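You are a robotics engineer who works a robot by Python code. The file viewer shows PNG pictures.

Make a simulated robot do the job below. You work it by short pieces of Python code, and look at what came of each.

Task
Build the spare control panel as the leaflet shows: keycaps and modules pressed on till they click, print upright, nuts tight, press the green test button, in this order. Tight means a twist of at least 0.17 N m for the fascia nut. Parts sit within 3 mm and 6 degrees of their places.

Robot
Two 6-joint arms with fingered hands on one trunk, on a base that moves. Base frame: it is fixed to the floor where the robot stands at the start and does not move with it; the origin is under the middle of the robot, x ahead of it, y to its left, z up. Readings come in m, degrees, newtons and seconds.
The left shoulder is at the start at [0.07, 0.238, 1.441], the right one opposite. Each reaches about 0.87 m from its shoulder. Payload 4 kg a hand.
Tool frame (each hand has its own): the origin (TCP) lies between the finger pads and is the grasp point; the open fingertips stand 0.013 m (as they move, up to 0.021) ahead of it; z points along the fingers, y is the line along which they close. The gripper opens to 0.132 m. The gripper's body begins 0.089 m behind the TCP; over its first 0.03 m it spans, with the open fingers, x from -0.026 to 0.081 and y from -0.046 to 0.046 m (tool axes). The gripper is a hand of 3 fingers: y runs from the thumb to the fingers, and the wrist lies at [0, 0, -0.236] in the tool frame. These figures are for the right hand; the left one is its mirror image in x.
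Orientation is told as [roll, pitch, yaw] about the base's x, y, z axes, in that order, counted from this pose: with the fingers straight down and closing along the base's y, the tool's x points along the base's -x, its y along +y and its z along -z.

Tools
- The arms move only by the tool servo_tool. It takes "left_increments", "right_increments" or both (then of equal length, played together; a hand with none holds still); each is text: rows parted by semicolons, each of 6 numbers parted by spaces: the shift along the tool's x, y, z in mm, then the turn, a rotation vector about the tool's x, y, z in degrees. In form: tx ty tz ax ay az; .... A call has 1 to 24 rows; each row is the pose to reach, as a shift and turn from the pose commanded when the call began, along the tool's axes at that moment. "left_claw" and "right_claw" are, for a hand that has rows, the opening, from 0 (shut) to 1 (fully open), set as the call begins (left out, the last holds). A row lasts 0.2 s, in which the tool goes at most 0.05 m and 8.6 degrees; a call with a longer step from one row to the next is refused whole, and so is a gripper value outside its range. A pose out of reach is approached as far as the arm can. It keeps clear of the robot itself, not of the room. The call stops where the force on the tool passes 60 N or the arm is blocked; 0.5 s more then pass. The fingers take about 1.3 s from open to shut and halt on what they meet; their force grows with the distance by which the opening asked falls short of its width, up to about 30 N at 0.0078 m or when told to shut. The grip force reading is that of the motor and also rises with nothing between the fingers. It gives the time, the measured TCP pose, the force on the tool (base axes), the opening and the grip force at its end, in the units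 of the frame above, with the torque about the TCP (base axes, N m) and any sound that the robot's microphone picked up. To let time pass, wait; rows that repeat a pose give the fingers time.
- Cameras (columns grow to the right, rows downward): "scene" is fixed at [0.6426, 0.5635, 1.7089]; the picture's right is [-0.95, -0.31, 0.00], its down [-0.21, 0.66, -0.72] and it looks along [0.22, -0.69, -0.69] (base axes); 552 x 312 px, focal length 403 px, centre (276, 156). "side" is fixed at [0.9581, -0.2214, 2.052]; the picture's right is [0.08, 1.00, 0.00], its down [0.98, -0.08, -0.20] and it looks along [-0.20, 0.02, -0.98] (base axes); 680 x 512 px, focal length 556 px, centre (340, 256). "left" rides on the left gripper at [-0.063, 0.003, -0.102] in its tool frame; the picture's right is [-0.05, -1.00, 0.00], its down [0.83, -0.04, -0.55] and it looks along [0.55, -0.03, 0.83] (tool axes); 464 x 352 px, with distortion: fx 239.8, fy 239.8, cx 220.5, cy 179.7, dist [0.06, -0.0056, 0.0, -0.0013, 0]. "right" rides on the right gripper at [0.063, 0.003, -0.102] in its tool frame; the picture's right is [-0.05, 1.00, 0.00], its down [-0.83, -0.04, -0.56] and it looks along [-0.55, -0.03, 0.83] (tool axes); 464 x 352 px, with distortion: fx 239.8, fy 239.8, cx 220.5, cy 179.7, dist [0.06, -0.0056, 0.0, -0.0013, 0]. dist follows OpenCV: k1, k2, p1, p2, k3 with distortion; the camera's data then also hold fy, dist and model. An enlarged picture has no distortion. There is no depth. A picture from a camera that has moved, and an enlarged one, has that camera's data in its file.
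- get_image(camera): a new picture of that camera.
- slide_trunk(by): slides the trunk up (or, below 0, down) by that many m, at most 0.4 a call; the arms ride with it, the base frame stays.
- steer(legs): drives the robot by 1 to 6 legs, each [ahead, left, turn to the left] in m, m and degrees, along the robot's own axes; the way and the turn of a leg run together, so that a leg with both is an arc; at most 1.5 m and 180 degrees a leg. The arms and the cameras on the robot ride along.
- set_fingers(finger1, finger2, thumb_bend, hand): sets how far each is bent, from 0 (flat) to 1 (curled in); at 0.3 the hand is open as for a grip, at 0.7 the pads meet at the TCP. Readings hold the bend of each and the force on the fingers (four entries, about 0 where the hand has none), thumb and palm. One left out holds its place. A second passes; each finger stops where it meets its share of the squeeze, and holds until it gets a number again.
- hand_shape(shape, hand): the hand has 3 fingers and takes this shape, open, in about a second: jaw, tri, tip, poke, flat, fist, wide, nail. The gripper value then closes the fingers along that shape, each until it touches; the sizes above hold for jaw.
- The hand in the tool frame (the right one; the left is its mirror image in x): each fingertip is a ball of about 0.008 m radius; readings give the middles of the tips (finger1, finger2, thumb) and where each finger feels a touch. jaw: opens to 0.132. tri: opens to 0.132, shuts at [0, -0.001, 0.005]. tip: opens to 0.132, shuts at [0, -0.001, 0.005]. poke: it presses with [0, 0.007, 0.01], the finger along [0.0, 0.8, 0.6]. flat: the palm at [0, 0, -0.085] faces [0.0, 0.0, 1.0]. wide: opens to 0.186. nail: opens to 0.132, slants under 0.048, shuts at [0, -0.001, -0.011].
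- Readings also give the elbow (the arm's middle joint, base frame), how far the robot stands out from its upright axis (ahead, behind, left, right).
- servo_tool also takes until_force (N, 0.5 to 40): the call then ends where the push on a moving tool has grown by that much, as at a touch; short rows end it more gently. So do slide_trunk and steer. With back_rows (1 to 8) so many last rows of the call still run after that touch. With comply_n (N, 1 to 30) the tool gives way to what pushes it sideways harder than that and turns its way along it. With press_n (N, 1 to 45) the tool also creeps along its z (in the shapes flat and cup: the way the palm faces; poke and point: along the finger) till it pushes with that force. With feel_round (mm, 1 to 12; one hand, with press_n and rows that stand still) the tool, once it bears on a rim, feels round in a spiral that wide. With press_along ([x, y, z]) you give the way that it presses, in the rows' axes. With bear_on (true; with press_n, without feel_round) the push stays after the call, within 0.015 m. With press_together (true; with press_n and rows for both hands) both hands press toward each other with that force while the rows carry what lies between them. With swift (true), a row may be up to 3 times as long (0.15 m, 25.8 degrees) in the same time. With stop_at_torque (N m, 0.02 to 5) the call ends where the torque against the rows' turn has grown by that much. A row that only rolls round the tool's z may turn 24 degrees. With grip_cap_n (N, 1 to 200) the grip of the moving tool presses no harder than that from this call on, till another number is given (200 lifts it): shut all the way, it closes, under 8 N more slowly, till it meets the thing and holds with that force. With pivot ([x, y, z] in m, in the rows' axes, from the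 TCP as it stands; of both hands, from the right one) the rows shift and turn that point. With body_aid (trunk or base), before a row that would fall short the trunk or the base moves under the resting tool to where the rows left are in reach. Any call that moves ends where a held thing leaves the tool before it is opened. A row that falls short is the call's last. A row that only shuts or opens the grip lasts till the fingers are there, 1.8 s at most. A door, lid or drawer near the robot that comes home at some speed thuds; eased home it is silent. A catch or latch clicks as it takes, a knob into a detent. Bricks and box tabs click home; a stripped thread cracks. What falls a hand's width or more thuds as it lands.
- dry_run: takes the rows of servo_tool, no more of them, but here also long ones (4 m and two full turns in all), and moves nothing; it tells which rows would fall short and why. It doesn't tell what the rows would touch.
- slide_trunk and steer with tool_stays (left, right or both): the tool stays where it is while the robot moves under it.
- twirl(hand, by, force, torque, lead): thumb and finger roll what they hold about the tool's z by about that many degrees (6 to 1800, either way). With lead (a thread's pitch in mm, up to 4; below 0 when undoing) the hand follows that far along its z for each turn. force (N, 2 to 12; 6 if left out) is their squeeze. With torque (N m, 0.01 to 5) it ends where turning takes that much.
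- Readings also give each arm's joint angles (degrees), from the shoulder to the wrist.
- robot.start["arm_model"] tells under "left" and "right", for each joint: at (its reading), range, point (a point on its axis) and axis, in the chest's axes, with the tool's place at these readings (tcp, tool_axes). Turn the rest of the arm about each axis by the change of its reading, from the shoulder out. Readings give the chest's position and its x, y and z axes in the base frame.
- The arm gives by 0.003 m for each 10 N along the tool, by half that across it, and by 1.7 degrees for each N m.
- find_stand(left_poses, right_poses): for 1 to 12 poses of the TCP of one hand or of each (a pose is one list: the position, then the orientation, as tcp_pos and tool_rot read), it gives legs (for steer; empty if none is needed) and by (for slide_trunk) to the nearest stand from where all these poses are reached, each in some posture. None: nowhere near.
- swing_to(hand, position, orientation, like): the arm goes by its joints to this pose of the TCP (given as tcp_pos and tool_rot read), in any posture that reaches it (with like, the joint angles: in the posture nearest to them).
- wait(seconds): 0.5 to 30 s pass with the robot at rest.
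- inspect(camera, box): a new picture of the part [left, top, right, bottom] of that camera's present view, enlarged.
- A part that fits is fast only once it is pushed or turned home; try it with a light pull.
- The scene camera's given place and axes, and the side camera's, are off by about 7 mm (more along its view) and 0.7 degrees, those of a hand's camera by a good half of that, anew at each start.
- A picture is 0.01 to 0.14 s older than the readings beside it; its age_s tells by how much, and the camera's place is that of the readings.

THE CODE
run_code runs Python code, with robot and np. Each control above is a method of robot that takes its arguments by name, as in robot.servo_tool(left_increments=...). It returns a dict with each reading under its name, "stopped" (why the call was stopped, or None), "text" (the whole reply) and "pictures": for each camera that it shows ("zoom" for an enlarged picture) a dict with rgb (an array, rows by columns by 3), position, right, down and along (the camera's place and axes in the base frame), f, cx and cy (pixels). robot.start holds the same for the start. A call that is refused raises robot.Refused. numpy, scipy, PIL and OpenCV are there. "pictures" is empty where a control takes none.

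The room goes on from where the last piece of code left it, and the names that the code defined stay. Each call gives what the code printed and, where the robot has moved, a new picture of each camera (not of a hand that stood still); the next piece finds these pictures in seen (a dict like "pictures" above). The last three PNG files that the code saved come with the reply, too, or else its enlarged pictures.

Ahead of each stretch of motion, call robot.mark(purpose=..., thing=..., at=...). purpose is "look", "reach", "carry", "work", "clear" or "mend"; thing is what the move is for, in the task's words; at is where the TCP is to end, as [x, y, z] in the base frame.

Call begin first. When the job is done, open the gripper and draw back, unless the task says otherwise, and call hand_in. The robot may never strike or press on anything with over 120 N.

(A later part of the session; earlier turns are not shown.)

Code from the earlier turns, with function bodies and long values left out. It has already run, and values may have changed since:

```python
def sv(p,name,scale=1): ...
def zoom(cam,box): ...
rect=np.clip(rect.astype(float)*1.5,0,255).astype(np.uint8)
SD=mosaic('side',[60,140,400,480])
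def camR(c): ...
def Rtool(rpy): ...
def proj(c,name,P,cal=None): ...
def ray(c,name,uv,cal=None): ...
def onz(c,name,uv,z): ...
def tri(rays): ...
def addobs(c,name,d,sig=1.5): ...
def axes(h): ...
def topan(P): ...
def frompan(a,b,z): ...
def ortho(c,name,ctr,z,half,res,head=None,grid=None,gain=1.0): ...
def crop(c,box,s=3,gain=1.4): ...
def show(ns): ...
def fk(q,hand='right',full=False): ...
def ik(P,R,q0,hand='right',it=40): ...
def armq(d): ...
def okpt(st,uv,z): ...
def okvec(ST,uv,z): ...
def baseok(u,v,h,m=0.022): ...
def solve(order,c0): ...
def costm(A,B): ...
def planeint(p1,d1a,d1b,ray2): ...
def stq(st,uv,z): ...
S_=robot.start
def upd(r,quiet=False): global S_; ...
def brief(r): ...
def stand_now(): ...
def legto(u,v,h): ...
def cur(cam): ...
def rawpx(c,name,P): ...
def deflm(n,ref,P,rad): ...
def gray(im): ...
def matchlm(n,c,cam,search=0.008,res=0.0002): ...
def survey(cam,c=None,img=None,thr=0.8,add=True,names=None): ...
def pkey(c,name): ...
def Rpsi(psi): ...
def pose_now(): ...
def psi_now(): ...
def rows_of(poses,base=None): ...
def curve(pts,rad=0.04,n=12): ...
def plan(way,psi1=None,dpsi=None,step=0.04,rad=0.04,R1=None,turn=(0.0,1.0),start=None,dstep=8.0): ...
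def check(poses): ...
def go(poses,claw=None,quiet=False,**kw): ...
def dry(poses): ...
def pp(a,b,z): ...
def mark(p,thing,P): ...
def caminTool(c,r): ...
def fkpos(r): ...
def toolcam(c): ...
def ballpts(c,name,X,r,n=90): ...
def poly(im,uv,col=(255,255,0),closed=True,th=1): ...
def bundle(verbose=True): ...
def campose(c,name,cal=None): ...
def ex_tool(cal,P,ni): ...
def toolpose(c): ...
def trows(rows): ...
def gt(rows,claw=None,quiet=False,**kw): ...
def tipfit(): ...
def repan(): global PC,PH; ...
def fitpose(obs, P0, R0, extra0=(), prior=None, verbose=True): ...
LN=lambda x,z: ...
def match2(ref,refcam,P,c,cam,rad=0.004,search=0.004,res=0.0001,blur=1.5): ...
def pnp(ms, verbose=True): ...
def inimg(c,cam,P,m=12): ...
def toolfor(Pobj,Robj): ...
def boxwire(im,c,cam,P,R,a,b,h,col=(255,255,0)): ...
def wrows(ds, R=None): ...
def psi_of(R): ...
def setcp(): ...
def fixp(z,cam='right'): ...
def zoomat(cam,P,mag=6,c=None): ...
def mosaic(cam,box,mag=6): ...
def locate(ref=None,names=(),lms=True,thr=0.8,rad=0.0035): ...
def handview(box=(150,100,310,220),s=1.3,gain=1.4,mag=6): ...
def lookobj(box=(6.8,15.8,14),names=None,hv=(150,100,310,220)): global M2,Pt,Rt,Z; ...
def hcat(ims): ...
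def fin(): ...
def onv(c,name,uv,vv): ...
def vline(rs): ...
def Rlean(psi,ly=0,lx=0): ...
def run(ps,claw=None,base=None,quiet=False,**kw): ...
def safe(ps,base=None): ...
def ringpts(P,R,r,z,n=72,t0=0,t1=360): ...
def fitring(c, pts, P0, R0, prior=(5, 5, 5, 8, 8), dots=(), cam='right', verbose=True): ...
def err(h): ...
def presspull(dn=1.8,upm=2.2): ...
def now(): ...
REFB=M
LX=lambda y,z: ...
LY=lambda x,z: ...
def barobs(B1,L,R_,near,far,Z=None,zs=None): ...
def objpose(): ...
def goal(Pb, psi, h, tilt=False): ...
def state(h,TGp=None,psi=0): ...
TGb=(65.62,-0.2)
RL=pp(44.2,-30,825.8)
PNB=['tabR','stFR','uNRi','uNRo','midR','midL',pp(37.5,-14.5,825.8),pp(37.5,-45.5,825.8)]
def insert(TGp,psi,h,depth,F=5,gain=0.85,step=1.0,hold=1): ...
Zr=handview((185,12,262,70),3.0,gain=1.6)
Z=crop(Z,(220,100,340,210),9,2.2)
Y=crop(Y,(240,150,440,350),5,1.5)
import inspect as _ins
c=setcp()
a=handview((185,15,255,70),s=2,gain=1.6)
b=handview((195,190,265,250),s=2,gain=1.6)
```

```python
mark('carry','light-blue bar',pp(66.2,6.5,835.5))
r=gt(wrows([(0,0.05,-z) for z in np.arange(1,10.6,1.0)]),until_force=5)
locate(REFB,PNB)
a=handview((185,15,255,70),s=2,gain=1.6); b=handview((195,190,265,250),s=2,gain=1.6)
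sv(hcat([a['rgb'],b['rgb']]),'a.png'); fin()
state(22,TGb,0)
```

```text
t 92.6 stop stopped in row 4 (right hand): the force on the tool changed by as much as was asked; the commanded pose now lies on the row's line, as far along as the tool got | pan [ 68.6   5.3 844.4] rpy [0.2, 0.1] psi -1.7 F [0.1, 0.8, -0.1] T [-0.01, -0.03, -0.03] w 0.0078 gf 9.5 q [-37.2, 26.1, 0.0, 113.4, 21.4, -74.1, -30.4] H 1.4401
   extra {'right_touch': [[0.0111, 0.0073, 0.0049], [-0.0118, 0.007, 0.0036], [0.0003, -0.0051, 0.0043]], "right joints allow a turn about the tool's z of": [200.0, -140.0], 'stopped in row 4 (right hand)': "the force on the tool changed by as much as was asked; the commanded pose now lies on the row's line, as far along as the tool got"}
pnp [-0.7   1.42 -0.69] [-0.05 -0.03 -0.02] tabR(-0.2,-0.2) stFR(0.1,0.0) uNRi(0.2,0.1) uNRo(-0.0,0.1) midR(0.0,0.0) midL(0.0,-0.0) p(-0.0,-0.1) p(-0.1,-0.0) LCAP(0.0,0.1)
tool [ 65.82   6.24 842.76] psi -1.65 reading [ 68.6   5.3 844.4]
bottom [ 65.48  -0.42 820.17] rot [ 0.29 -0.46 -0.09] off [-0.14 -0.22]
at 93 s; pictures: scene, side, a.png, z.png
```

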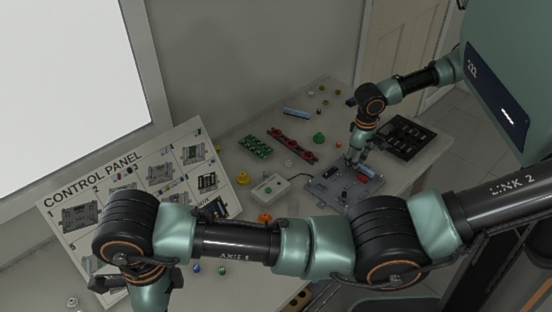

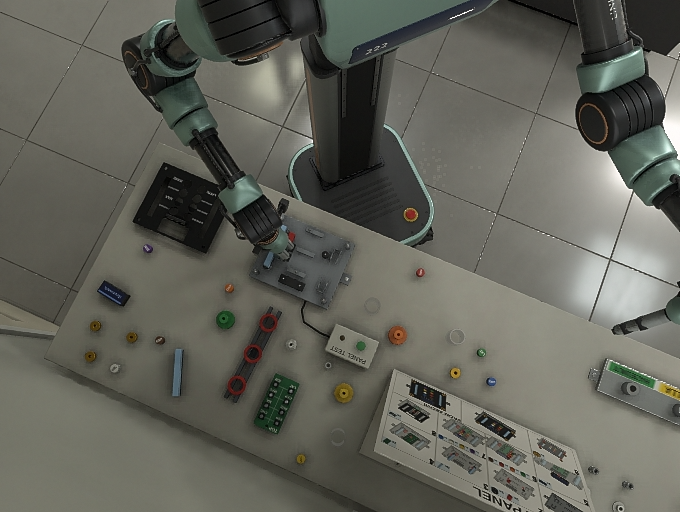

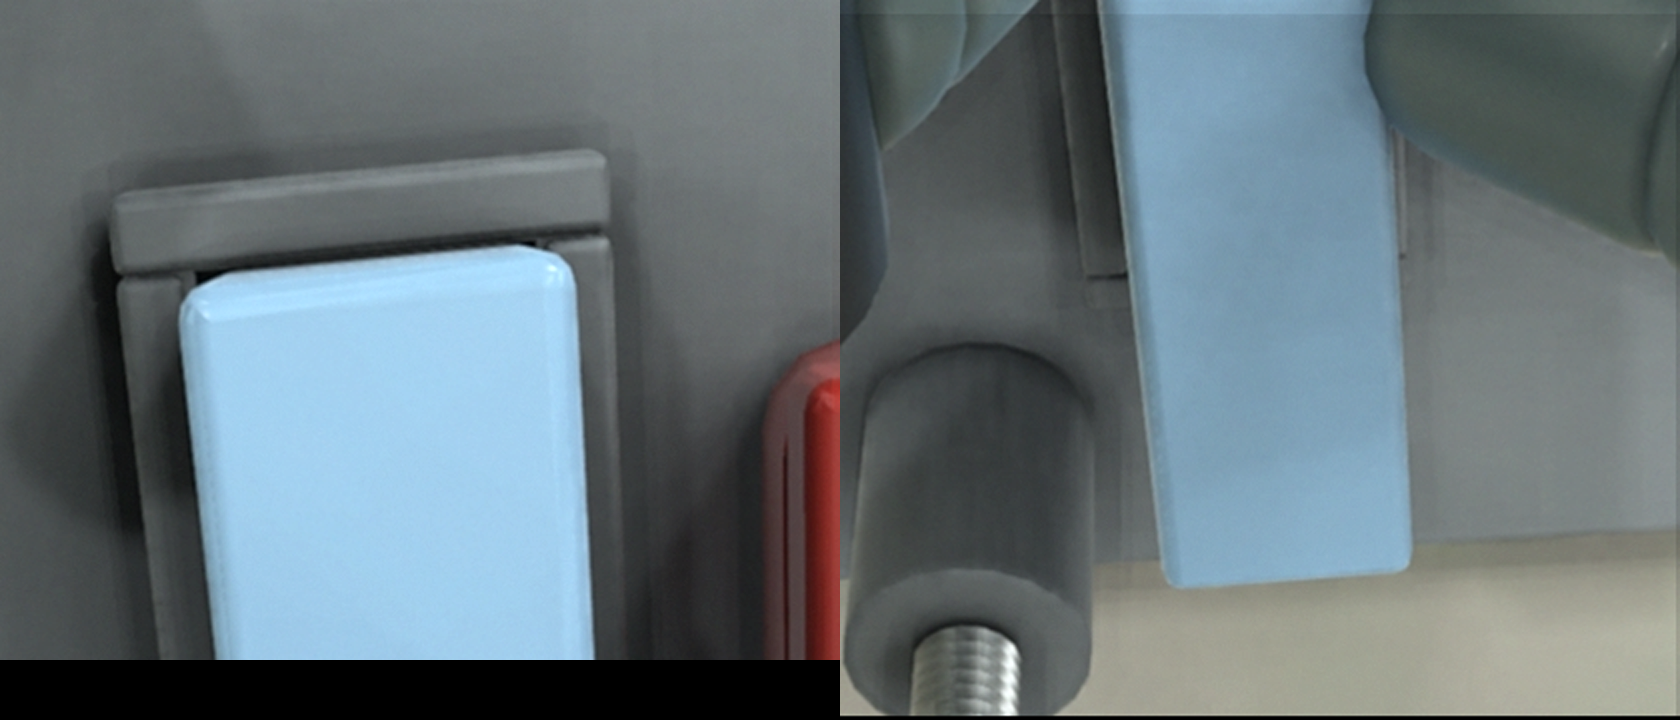

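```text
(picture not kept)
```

```python
Pt,Rt=locate(REFB,PNB)
B1=mosaic('right',[185,15,270,255],6)
sv(hcat([crop(B1,(0,0,510,720),1.6,1.5)['rgb'],crop(B1,(0,720,510,1440),1.6,1.5)['rgb']]),'a.png')
zs=zoomat('side',pp(66,45,825)); 
uv=proj(zs,'side',pp(66,45,825)); 
sv(crop(zs,(uv[0]-70,uv[1]-70,uv[0]+70,uv[1]+70),6,1.6),'b.png')
zc=zoomat('scene',pp(66,0,825)); uv=proj(zc,'scene',pp(66,0,825)); sv(crop(zc,(uv[0]-110,uv[1]-80,uv[0]+110,uv[1]+80),5,1.6),'c.png')
show(['uFRi','uFRo','uNRi','uNRo','uFLi','uFLo','uNLi','uNLo']); print(RL)
```

```text
pnp [-0.7   1.42 -0.68] [-0.05 -0.03 -0.02] tabR(-0.2,-0.2) stFR(0.1,0.0) uNRi(0.2,0.1) uNRo(-0.0,0.1) midR(0.0,0.0) midL(0.0,-0.0) p(-0.0,-0.1) p(-0.1,-0.0) LCAP(0.0,0.1)
tool [ 65.82   6.24 842.75] psi -1.65 reading [ 68.6   5.3 844.4]
uFRi [ 57.1  52.6 818.7]
uFRo [ 74.2  52.2 819.6]
uNRi [ 56.9 -52.7 819.8]
uNRo [ 74.4 -52.7 819.9]
uFLi [-57.8  52.4 819.8]
uFLo [-75.3  52.  819.5]
uNLi [-57.5 -52.9 820.4]
uNLo [-74.9 -52.9 819.9]
[ 0.6546 -0.307   0.8258]
at 93 s; pictures: a.png, b.png, c.png
```

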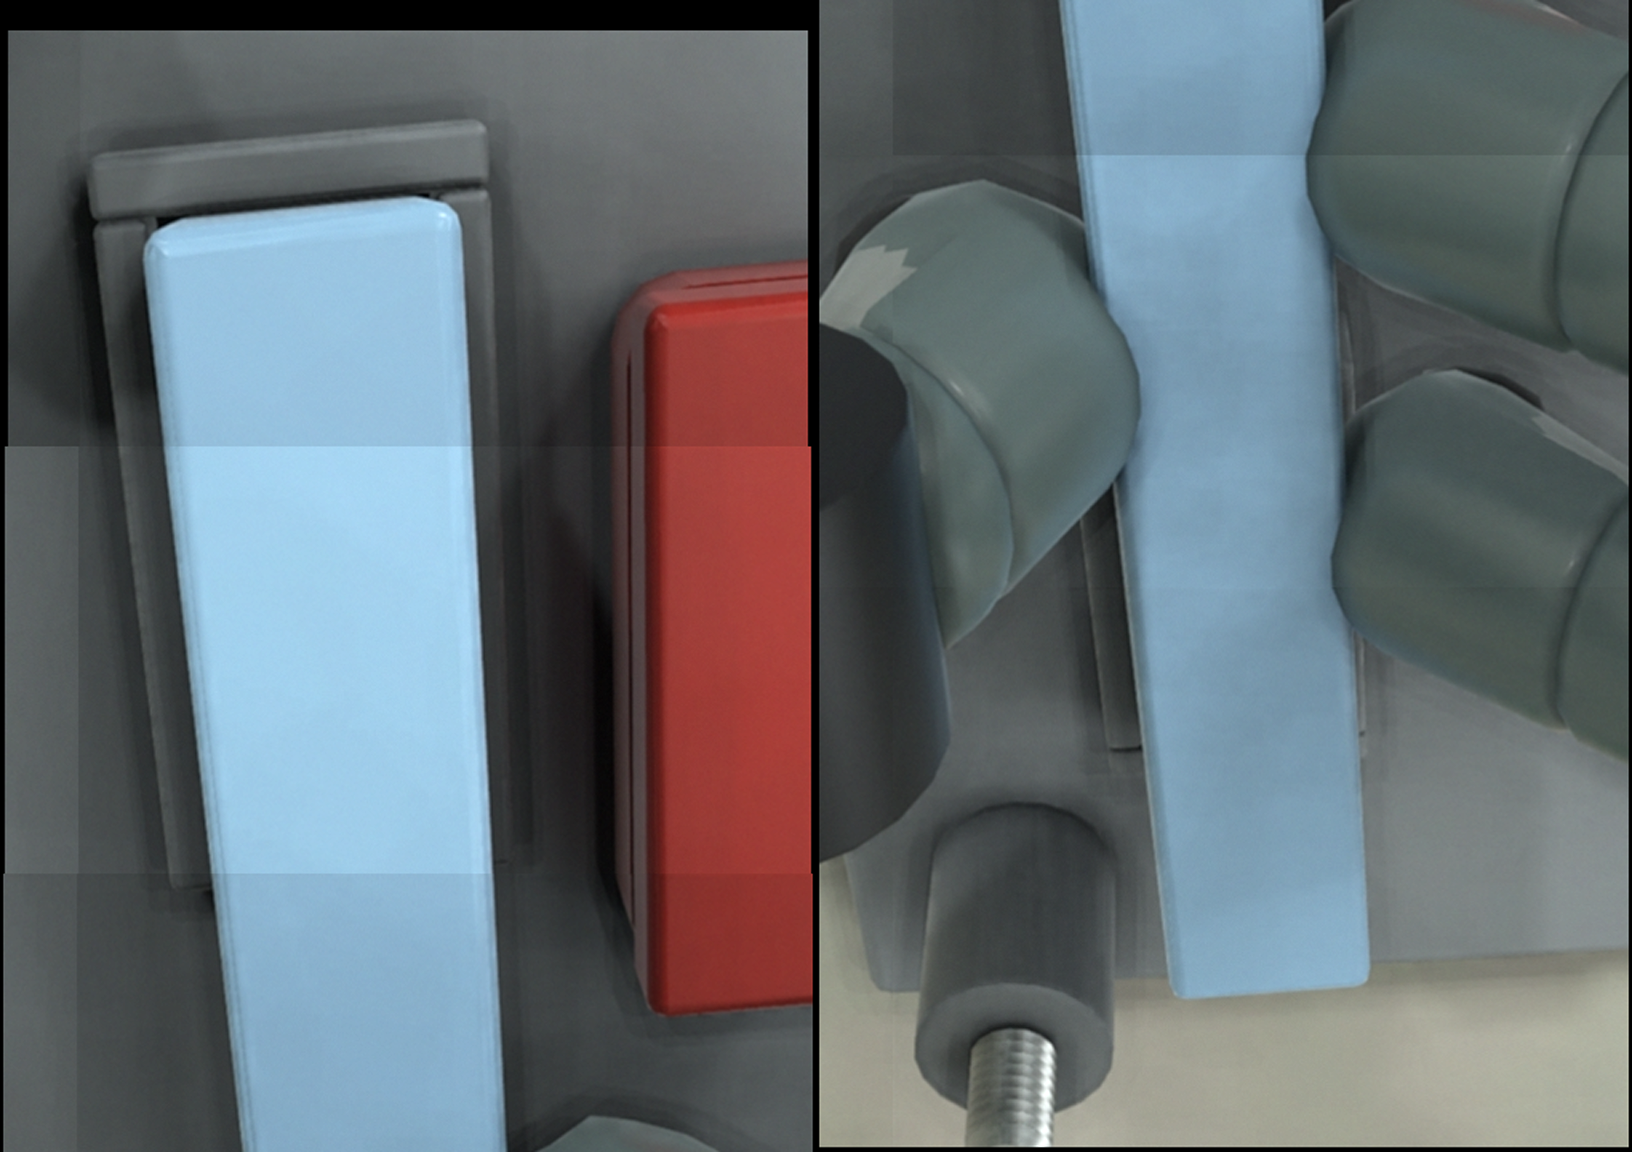

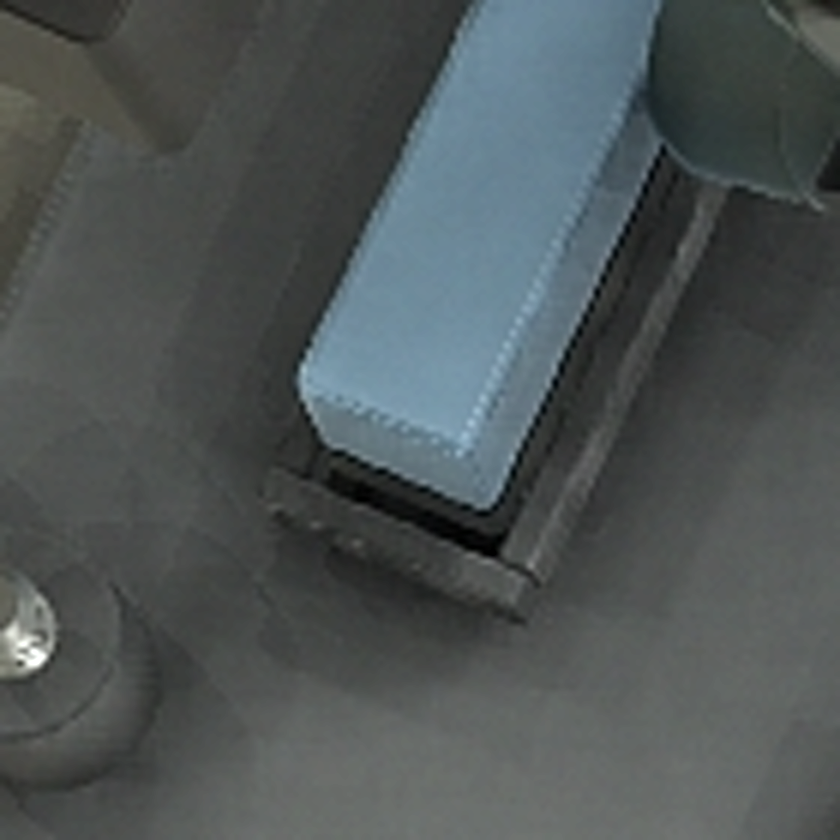

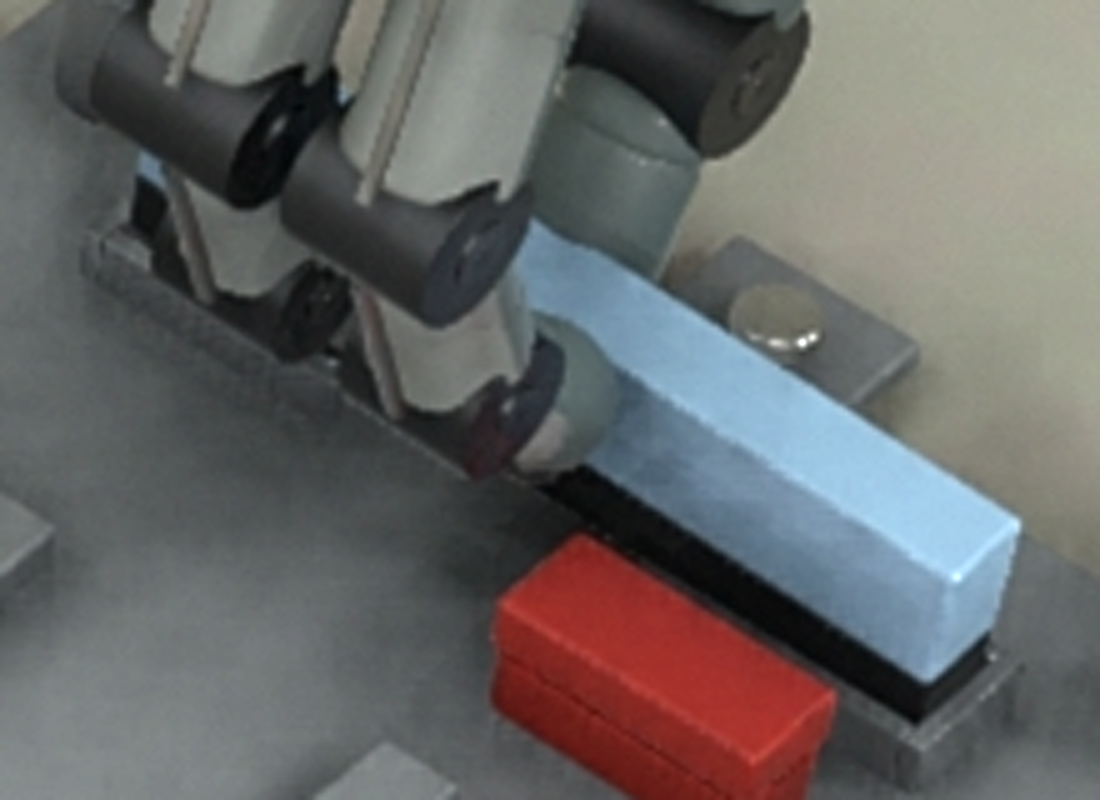

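```python
Lh=lambda x,y:(x/1.6,y/1.6); Rh=lambda x,y:((x-816)/1.6,y/1.6+720)
# sub-pixel silhouette edges by blue mask
im=B1['rgb'].astype(float); bl=im[...,2]-im[...,0]
def edges(y):
    row=bl[int(y)-2:int(y)+3].mean(0); thr=(np.percentile(row,90)+5)/2
    idx=np.where(row>thr)[0]; a,b=idx[0],idx[-1]
    xa=a-(row[a]-thr)/(row[a]-row[a-1])+.5; xb=b+(row[b]-thr)/(row[b]-row[b+1])+.5
    return xa,xb
Ls=[];Rs=[]
for y in [180,300,420,520,620,690,740,1160,1220,1280,1320]:
    a,b=edges(y); Ls.append((a,y+.5)); Rs.append((b,y+.5)); print(y,round(a,1),round(b,1))
Po,Ro=objpose()
Po2,Ro2,x=fitpose(barobs(B1,Ls,Rs,[Lh(250,210),Lh(380,200)],[Rh(1210,997),Rh(1330,990)]),Po,Ro,prior=[3,3,3,3,3,3])
for X in [(50,0,22),(-50,0,22),(50,0,0),(-50,0,0)]: print(X,np.round(topan(Po2+Ro2@np.array(X)/1000)*1000,2))
for nm,uv in dict(nL=Lh(157,220),nR=Lh(440,193),oL=Lh(95,226),oR=Lh(490,192),foL=Rh(1109,749),foR=Rh(1365,735),midoL=Lh(170,888)).items(): print(nm,np.round(topan(onz(B1,'right',uv,0.8195))*1000,2))
```

```text
180 93.0 289.6
300 106.0 295.3
420 119.6 301.1
520 131.2 306.0
620 142.5 310.9
690 150.4 314.3
740 156.0 316.9
1160 204.8 337.0
1220 211.2 340.0
1280 216.9 343.4
1320 221.2 345.6
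fit [ 0.24 -0.43  0.37 -2.62 -2.5  -0.35] +- [0.12 0.03 0.22 1.35 0.35 0.04] res [ 0.   0.3  0.2 -0.2 -0.2 -0.4 -0.4 -2.5 -2.2 -1.2 -1.  -0.4 -0.1  0.1  0.2  0.3  0.5  0.4  1.8  1.9  1.5  1.3  1.1  0.  -1.6  0. ]
(50, 0, 22) [ 64.2  -50.14 817.13]
(-50, 0, 22) [ 63.56  49.73 822.28]
(50, 0, 0) [ 65.12 -51.26 839.08]
(-50, 0, 0) [ 64.47  48.6  844.23]
nL [ 71.69 -50.29 819.5 ]
nR [ 58.95 -50.33 819.5 ]
oL [ 74.5  -50.28 819.5 ]
oR [ 56.72 -50.19 819.5 ]
foL [ 74.59  50.17 819.5 ]
foR [ 56.87  50.41 819.5 ]
midoL [ 74.7  -20.36 819.5 ]
at 93 s; pictures: none, as the robot has not moved
```

```python
def avgzoom(cam,P,n=6,mag=6):
    zz=[zoomat(cam,P,mag) for _ in range(n)]; z=dict(zz[0]); z['rgb']=np.mean([a['rgb'] for a in zz],0).astype(np.uint8); print('frame diff',np.abs(zz[0]['rgb'].astype(float)-zz[1]['rgb']).mean()); return z
zs=avgzoom('side',pp(66,45,825)); uv=proj(zs,'side',pp(66,45,825))
cs=crop(zs,(uv[0]-50,uv[1]-50,uv[0]+50,uv[1]+50),8,1.0)
g=(255*(cs['rgb']/255.)**0.6*1.6).clip(0,255).astype(np.uint8); g2=g.copy()
poly(g2,proj(cs,'side',np.array([pp(59.1,50.3,819.6),pp(72.1,50.3,819.6),pp(72.1,20,819.6),pp(59.1,20,819.6)])),(255,0,0))
poly(g2,proj(cs,'side',np.array([pp(56.8,52.7,819.6),pp(74.5,52.7,819.6),pp(74.5,20,819.6),pp(56.8,20,819.6)])),(255,0,0))
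boxwire(g2,cs,'side',Po2,Ro2,50,6,22); boxwire(g2,cs,'side',Po2,Ro2,50,6,15,(0,255,0))
sv(hcat([g,g2]),'a.png'); fin()
```

```text
frame diff 0.7995998008578431
at 93 s; pictures: a.png, z.png
```

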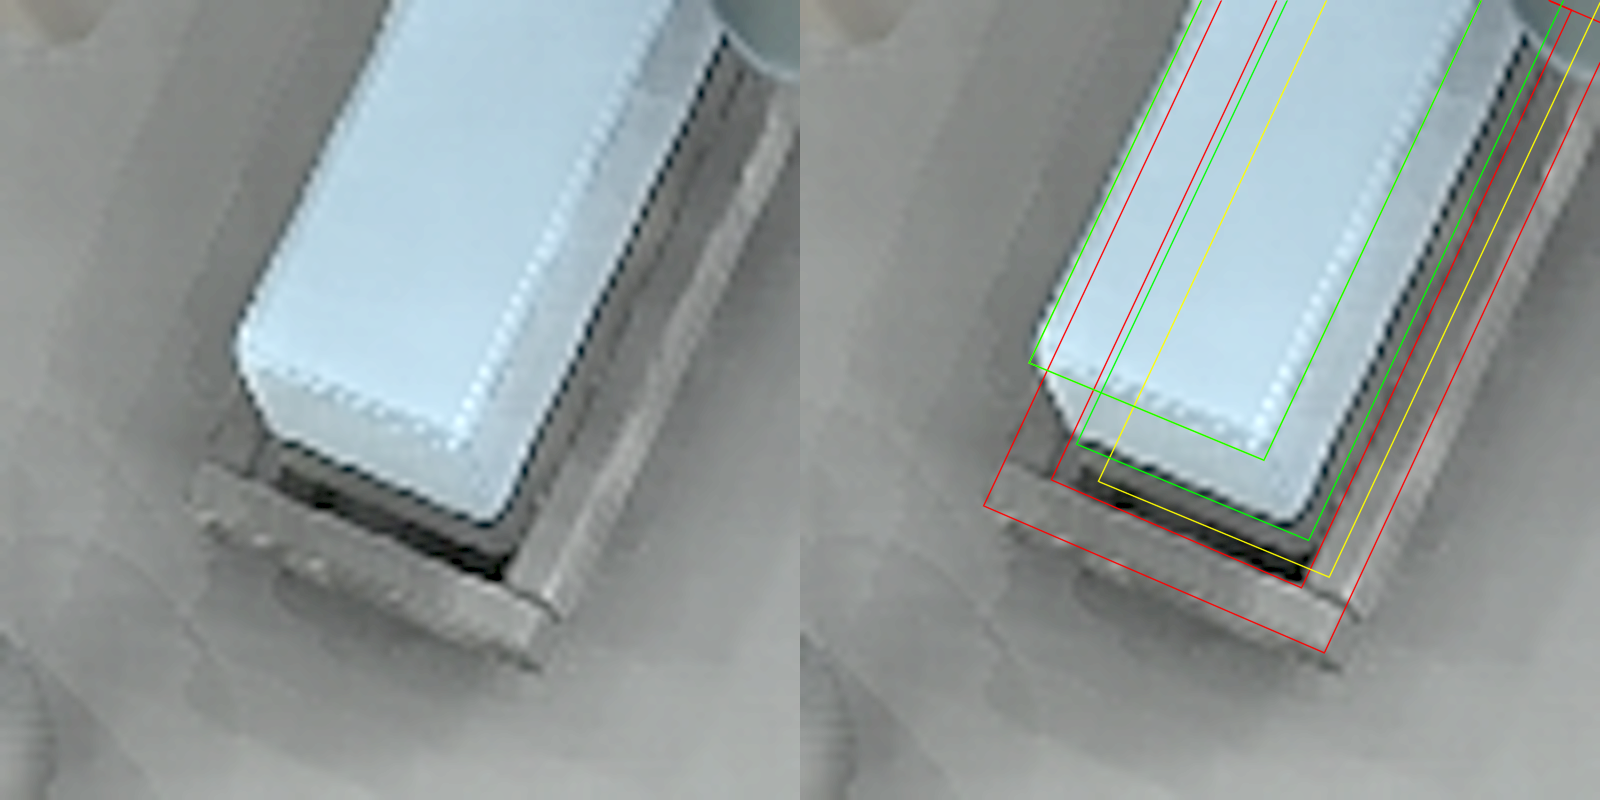

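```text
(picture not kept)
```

```python
mark('carry','light-blue bar',pp(66.2,6.3,835.0))
rows=[(0.35,0,0.3,-0.35),(0.35,0,0.3,-0.35),(0.35,0,0.3,-0.35)]+[(0.35,0,-z,-0.35) for z in np.arange(0.5,10,1.0)]
r=gt(wrows(rows),until_force=6)
Pt,Rt=locate(REFB,PNB)
a=handview((185,15,255,70),s=2,gain=1.6); b=handview((195,190,265,250),s=2,gain=1.6)
sv(hcat([a['rgb'],b['rgb']]),'a.png'); fin()
state(22,TGb,0)
```

```text
t 95.8 stop stopped in row 13 (right hand): the force on the tool changed by as much as was asked; the commanded pose now lies on the row's line, as far along as the tool got | pan [ 69.5   7.  837.3] rpy [0.1, 0.0] psi -2.2 F [1.2, -2.1, 1.5] T [0.0, 0.01, 0.01] w 0.0077 gf 10.0 q [-36.8, 25.5, 0.0, 112.1, 21.2, -73.4, -30.7] H 1.4401
   extra {'right_touch': [[0.0106, 0.0066, 0.0049], [-0.0118, 0.0068, 0.0061], [-0.0008, -0.0051, 0.0041]], "right joints allow a turn about the tool's z of": [200.0, -140.0], 'heard': 'snap', 'stopped in row 13 (right hand)': "the force on the tool changed by as much as was asked; the commanded pose now lies on the row's line, as far along as the tool got"}
pnp [ 0.83 -0.78  0.33] [-0.01 -0.03 -0.01] tabR(-0.1,-0.0) stFR(0.1,-0.0) uNRi(0.1,-0.0) uNRo(-0.0,0.0) midR(0.1,0.1) midL(-0.0,-0.0) p(0.0,-0.1) p(-0.1,-0.0) LCAP(-0.0,0.1)
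tool [ 66.65   7.11 836.33] psi -2.13 reading [ 69.5   7.  837.3]
bottom [ 65.24  -0.06 813.61] rot [ 0.26 -0.39  0.42] off [-0.38  0.14]
at 96 s; pictures: scene, right, side, a.png, z.png
```

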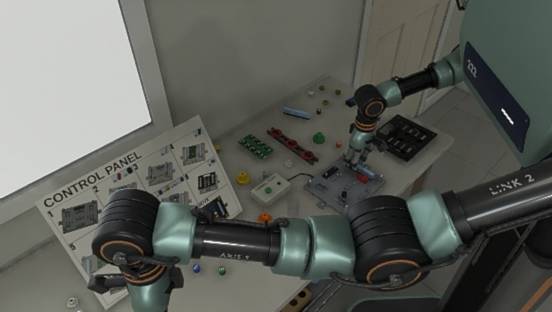

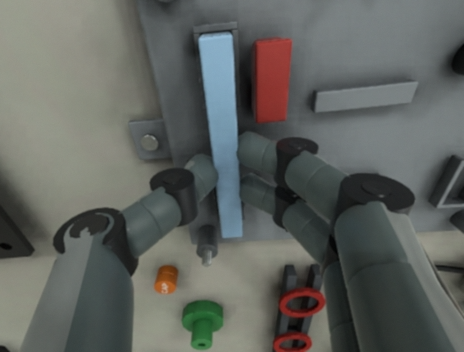

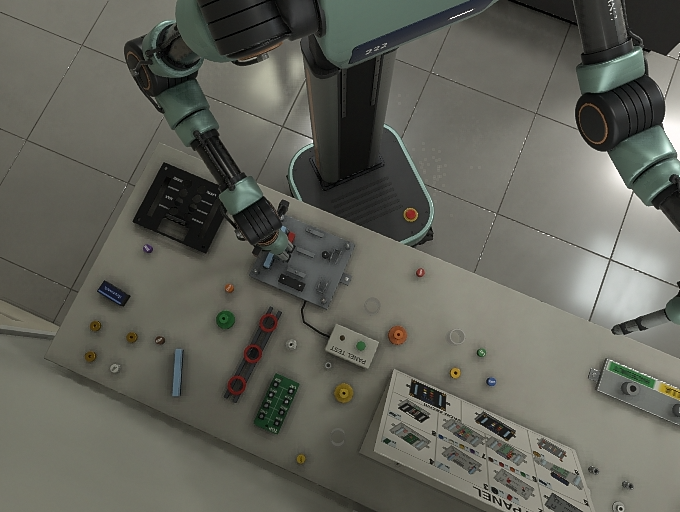

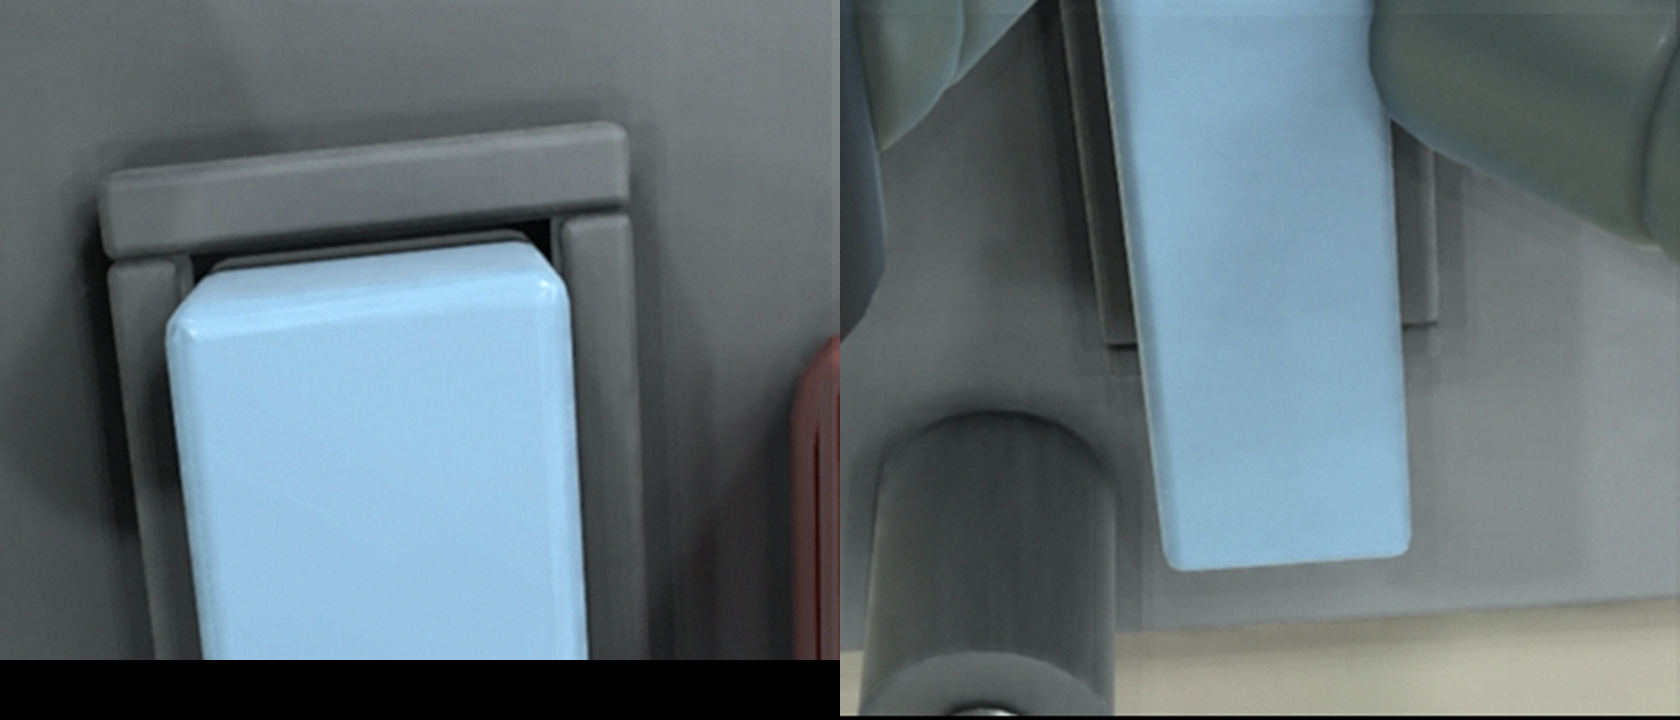

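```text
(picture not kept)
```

```python
mark('work','light-blue bar',Pt)
r=presspull()
Pt,Rt=locate(REFB,PNB)
B1=mosaic('right',[185,15,270,255],6)
Ls=[];Rs=[]
im=B1['rgb'].astype(float); bl=im[...,2]-im[...,0]
for y in [200,300,420,520,620,690,740,1160,1220,1280,1310]:
    a,b=edges(y); Ls.append((a,y+.5)); Rs.append((b,y+.5))
sv(hcat([crop(B1,(0,0,510,720),1.6,1.5)['rgb'],crop(B1,(0,720,510,1440),1.6,1.5)['rgb']]),'a.png')
zc=zoomat('scene',pp(66,0,825)); uv=proj(zc,'scene',pp(66,0,825)); sv(crop(zc,(uv[0]-110,uv[1]-80,uv[0]+110,uv[1]+80),5,1.6),'c.png'); fin()
```

```text
pull: F [3.4, -2.1, -3.9] mean [3.46, -2.67, -3.82] heard None [5.0, 3.8, 0.0, 0.0, 9.4, 0.1] None
pnp [ 0.74 -0.79  0.32] [-0.02 -0.02 -0.01] tabR(-0.1,-0.1) stFR(0.0,-0.0) uNRi(0.1,-0.0) uNRo(-0.0,0.0) midR(0.1,0.1) midL(-0.0,-0.0) p(0.0,-0.1) p(-0.1,0.0) LCAP(-0.0,0.1)
tool [ 66.64   6.87 836.92] psi -2.13 reading [ 69.5   6.8 837.8]
at 98 s; pictures: scene, side, a.png, c.png, z.png
```

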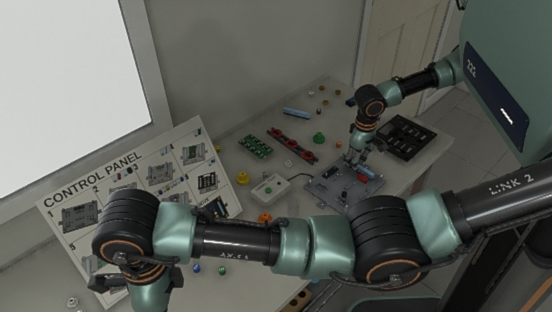

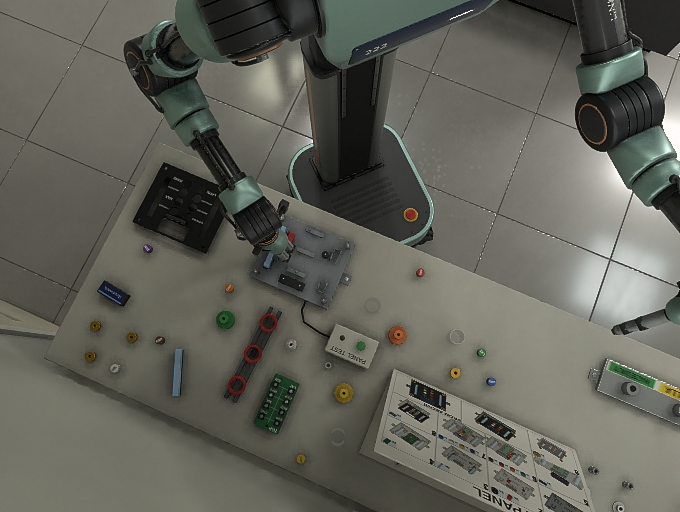

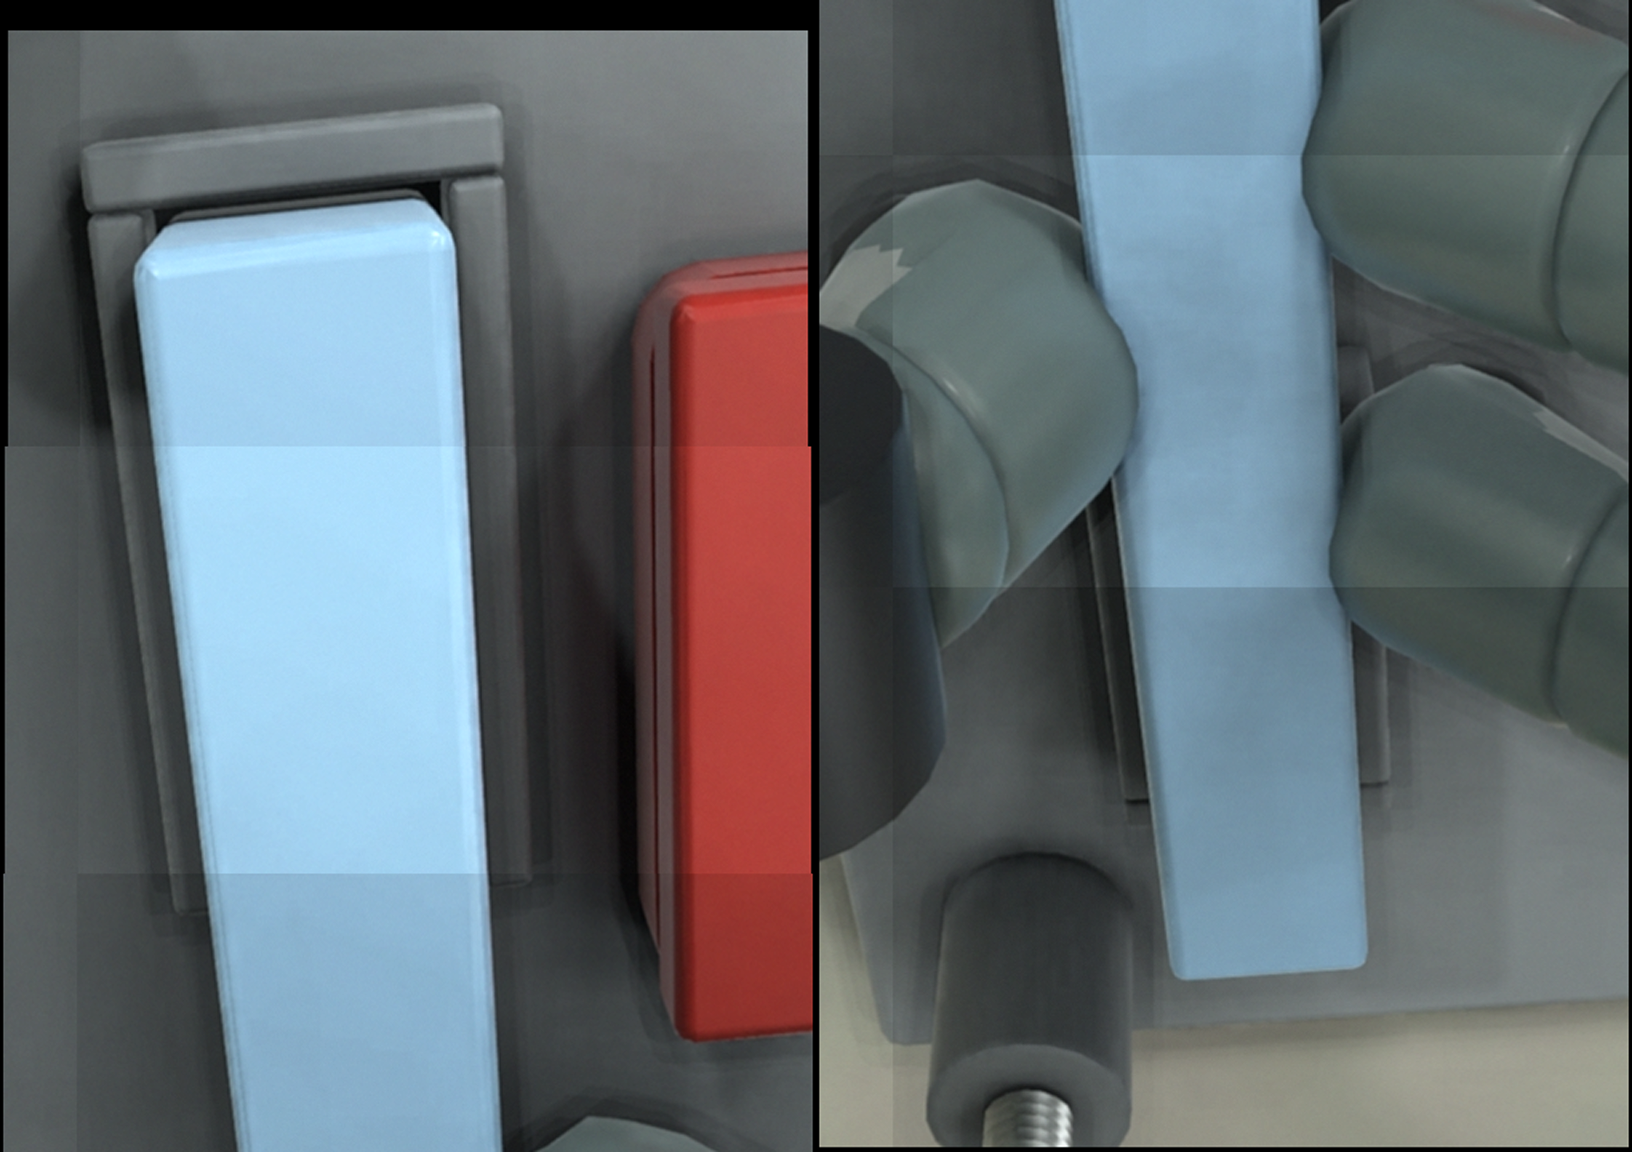

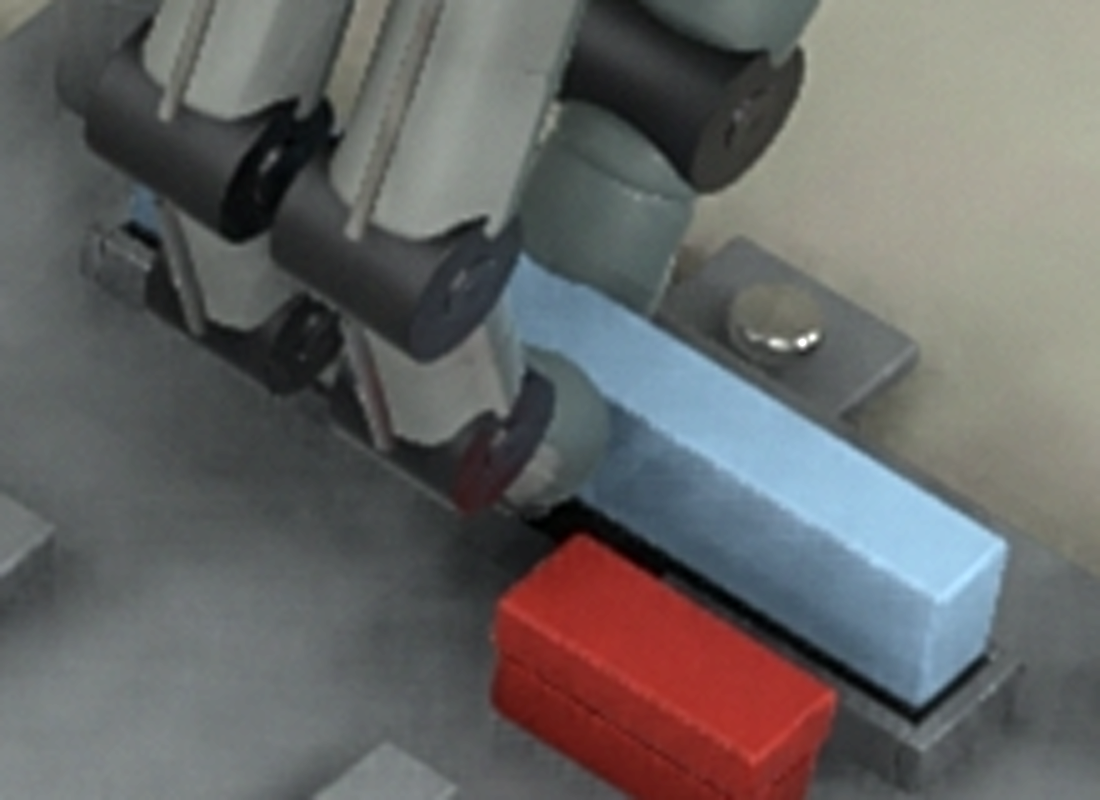

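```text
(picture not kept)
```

```python
Po,Ro=objpose()
Po2,Ro2,x=fitpose(barobs(B1,Ls,Rs,[Lh(250,214),Lh(380,202)],[Rh(1210,979),Rh(1330,971)]),Po,Ro,prior=[3,3,3,3,3,3])
for X in [(50,0,22),(-50,0,22),(50,0,0),(-50,0,0)]: print(X,np.round(topan(Po2+Ro2@np.array(X)/1000)*1000,2))
a=ortho(SD,'side',pp(0,0,815),0.815,(0.11,0.09),0.0002,gain=1.8)
zc=zoomat('scene',pp(-66,0,815)); uv=proj(zc,'scene',pp(-66,0,815)); 
sv(a,'a.png'); sv(crop(zc,(max(0,uv[0]-120),max(0,uv[1]-90),uv[0]+120,uv[1]+90),4,1.8),'b.png')
print(type(rect), getattr(rect,'shape',None))
sv(rect,'c.png')
```

```text
fit [-0.38 -0.57  0.75 -1.88 -0.53 -0.54] +- [0.11 0.03 0.22 1.33 0.32 0.03] res [ 0.1  0.4  0.2  0.  -0.  -0.3 -0.3 -2.9 -3.2 -1.4 -0.2 -0.6 -0.2  0.   0.3  0.2  0.3  0.4  2.1  1.6  1.7  1.6  0.8  0.3 -1.5 -0.1]
(50, 0, 22) [ 65.18 -49.68 812.58]
(-50, 0, 22) [ 64.96  50.3  814.33]
(50, 0, 0) [ 65.81 -50.07 834.57]
(-50, 0, 0) [ 65.59  49.92 836.32]
<class 'numpy.ndarray'> (1400, 2000, 3)
at 98 s; pictures: a.png, b.png, c.png
```

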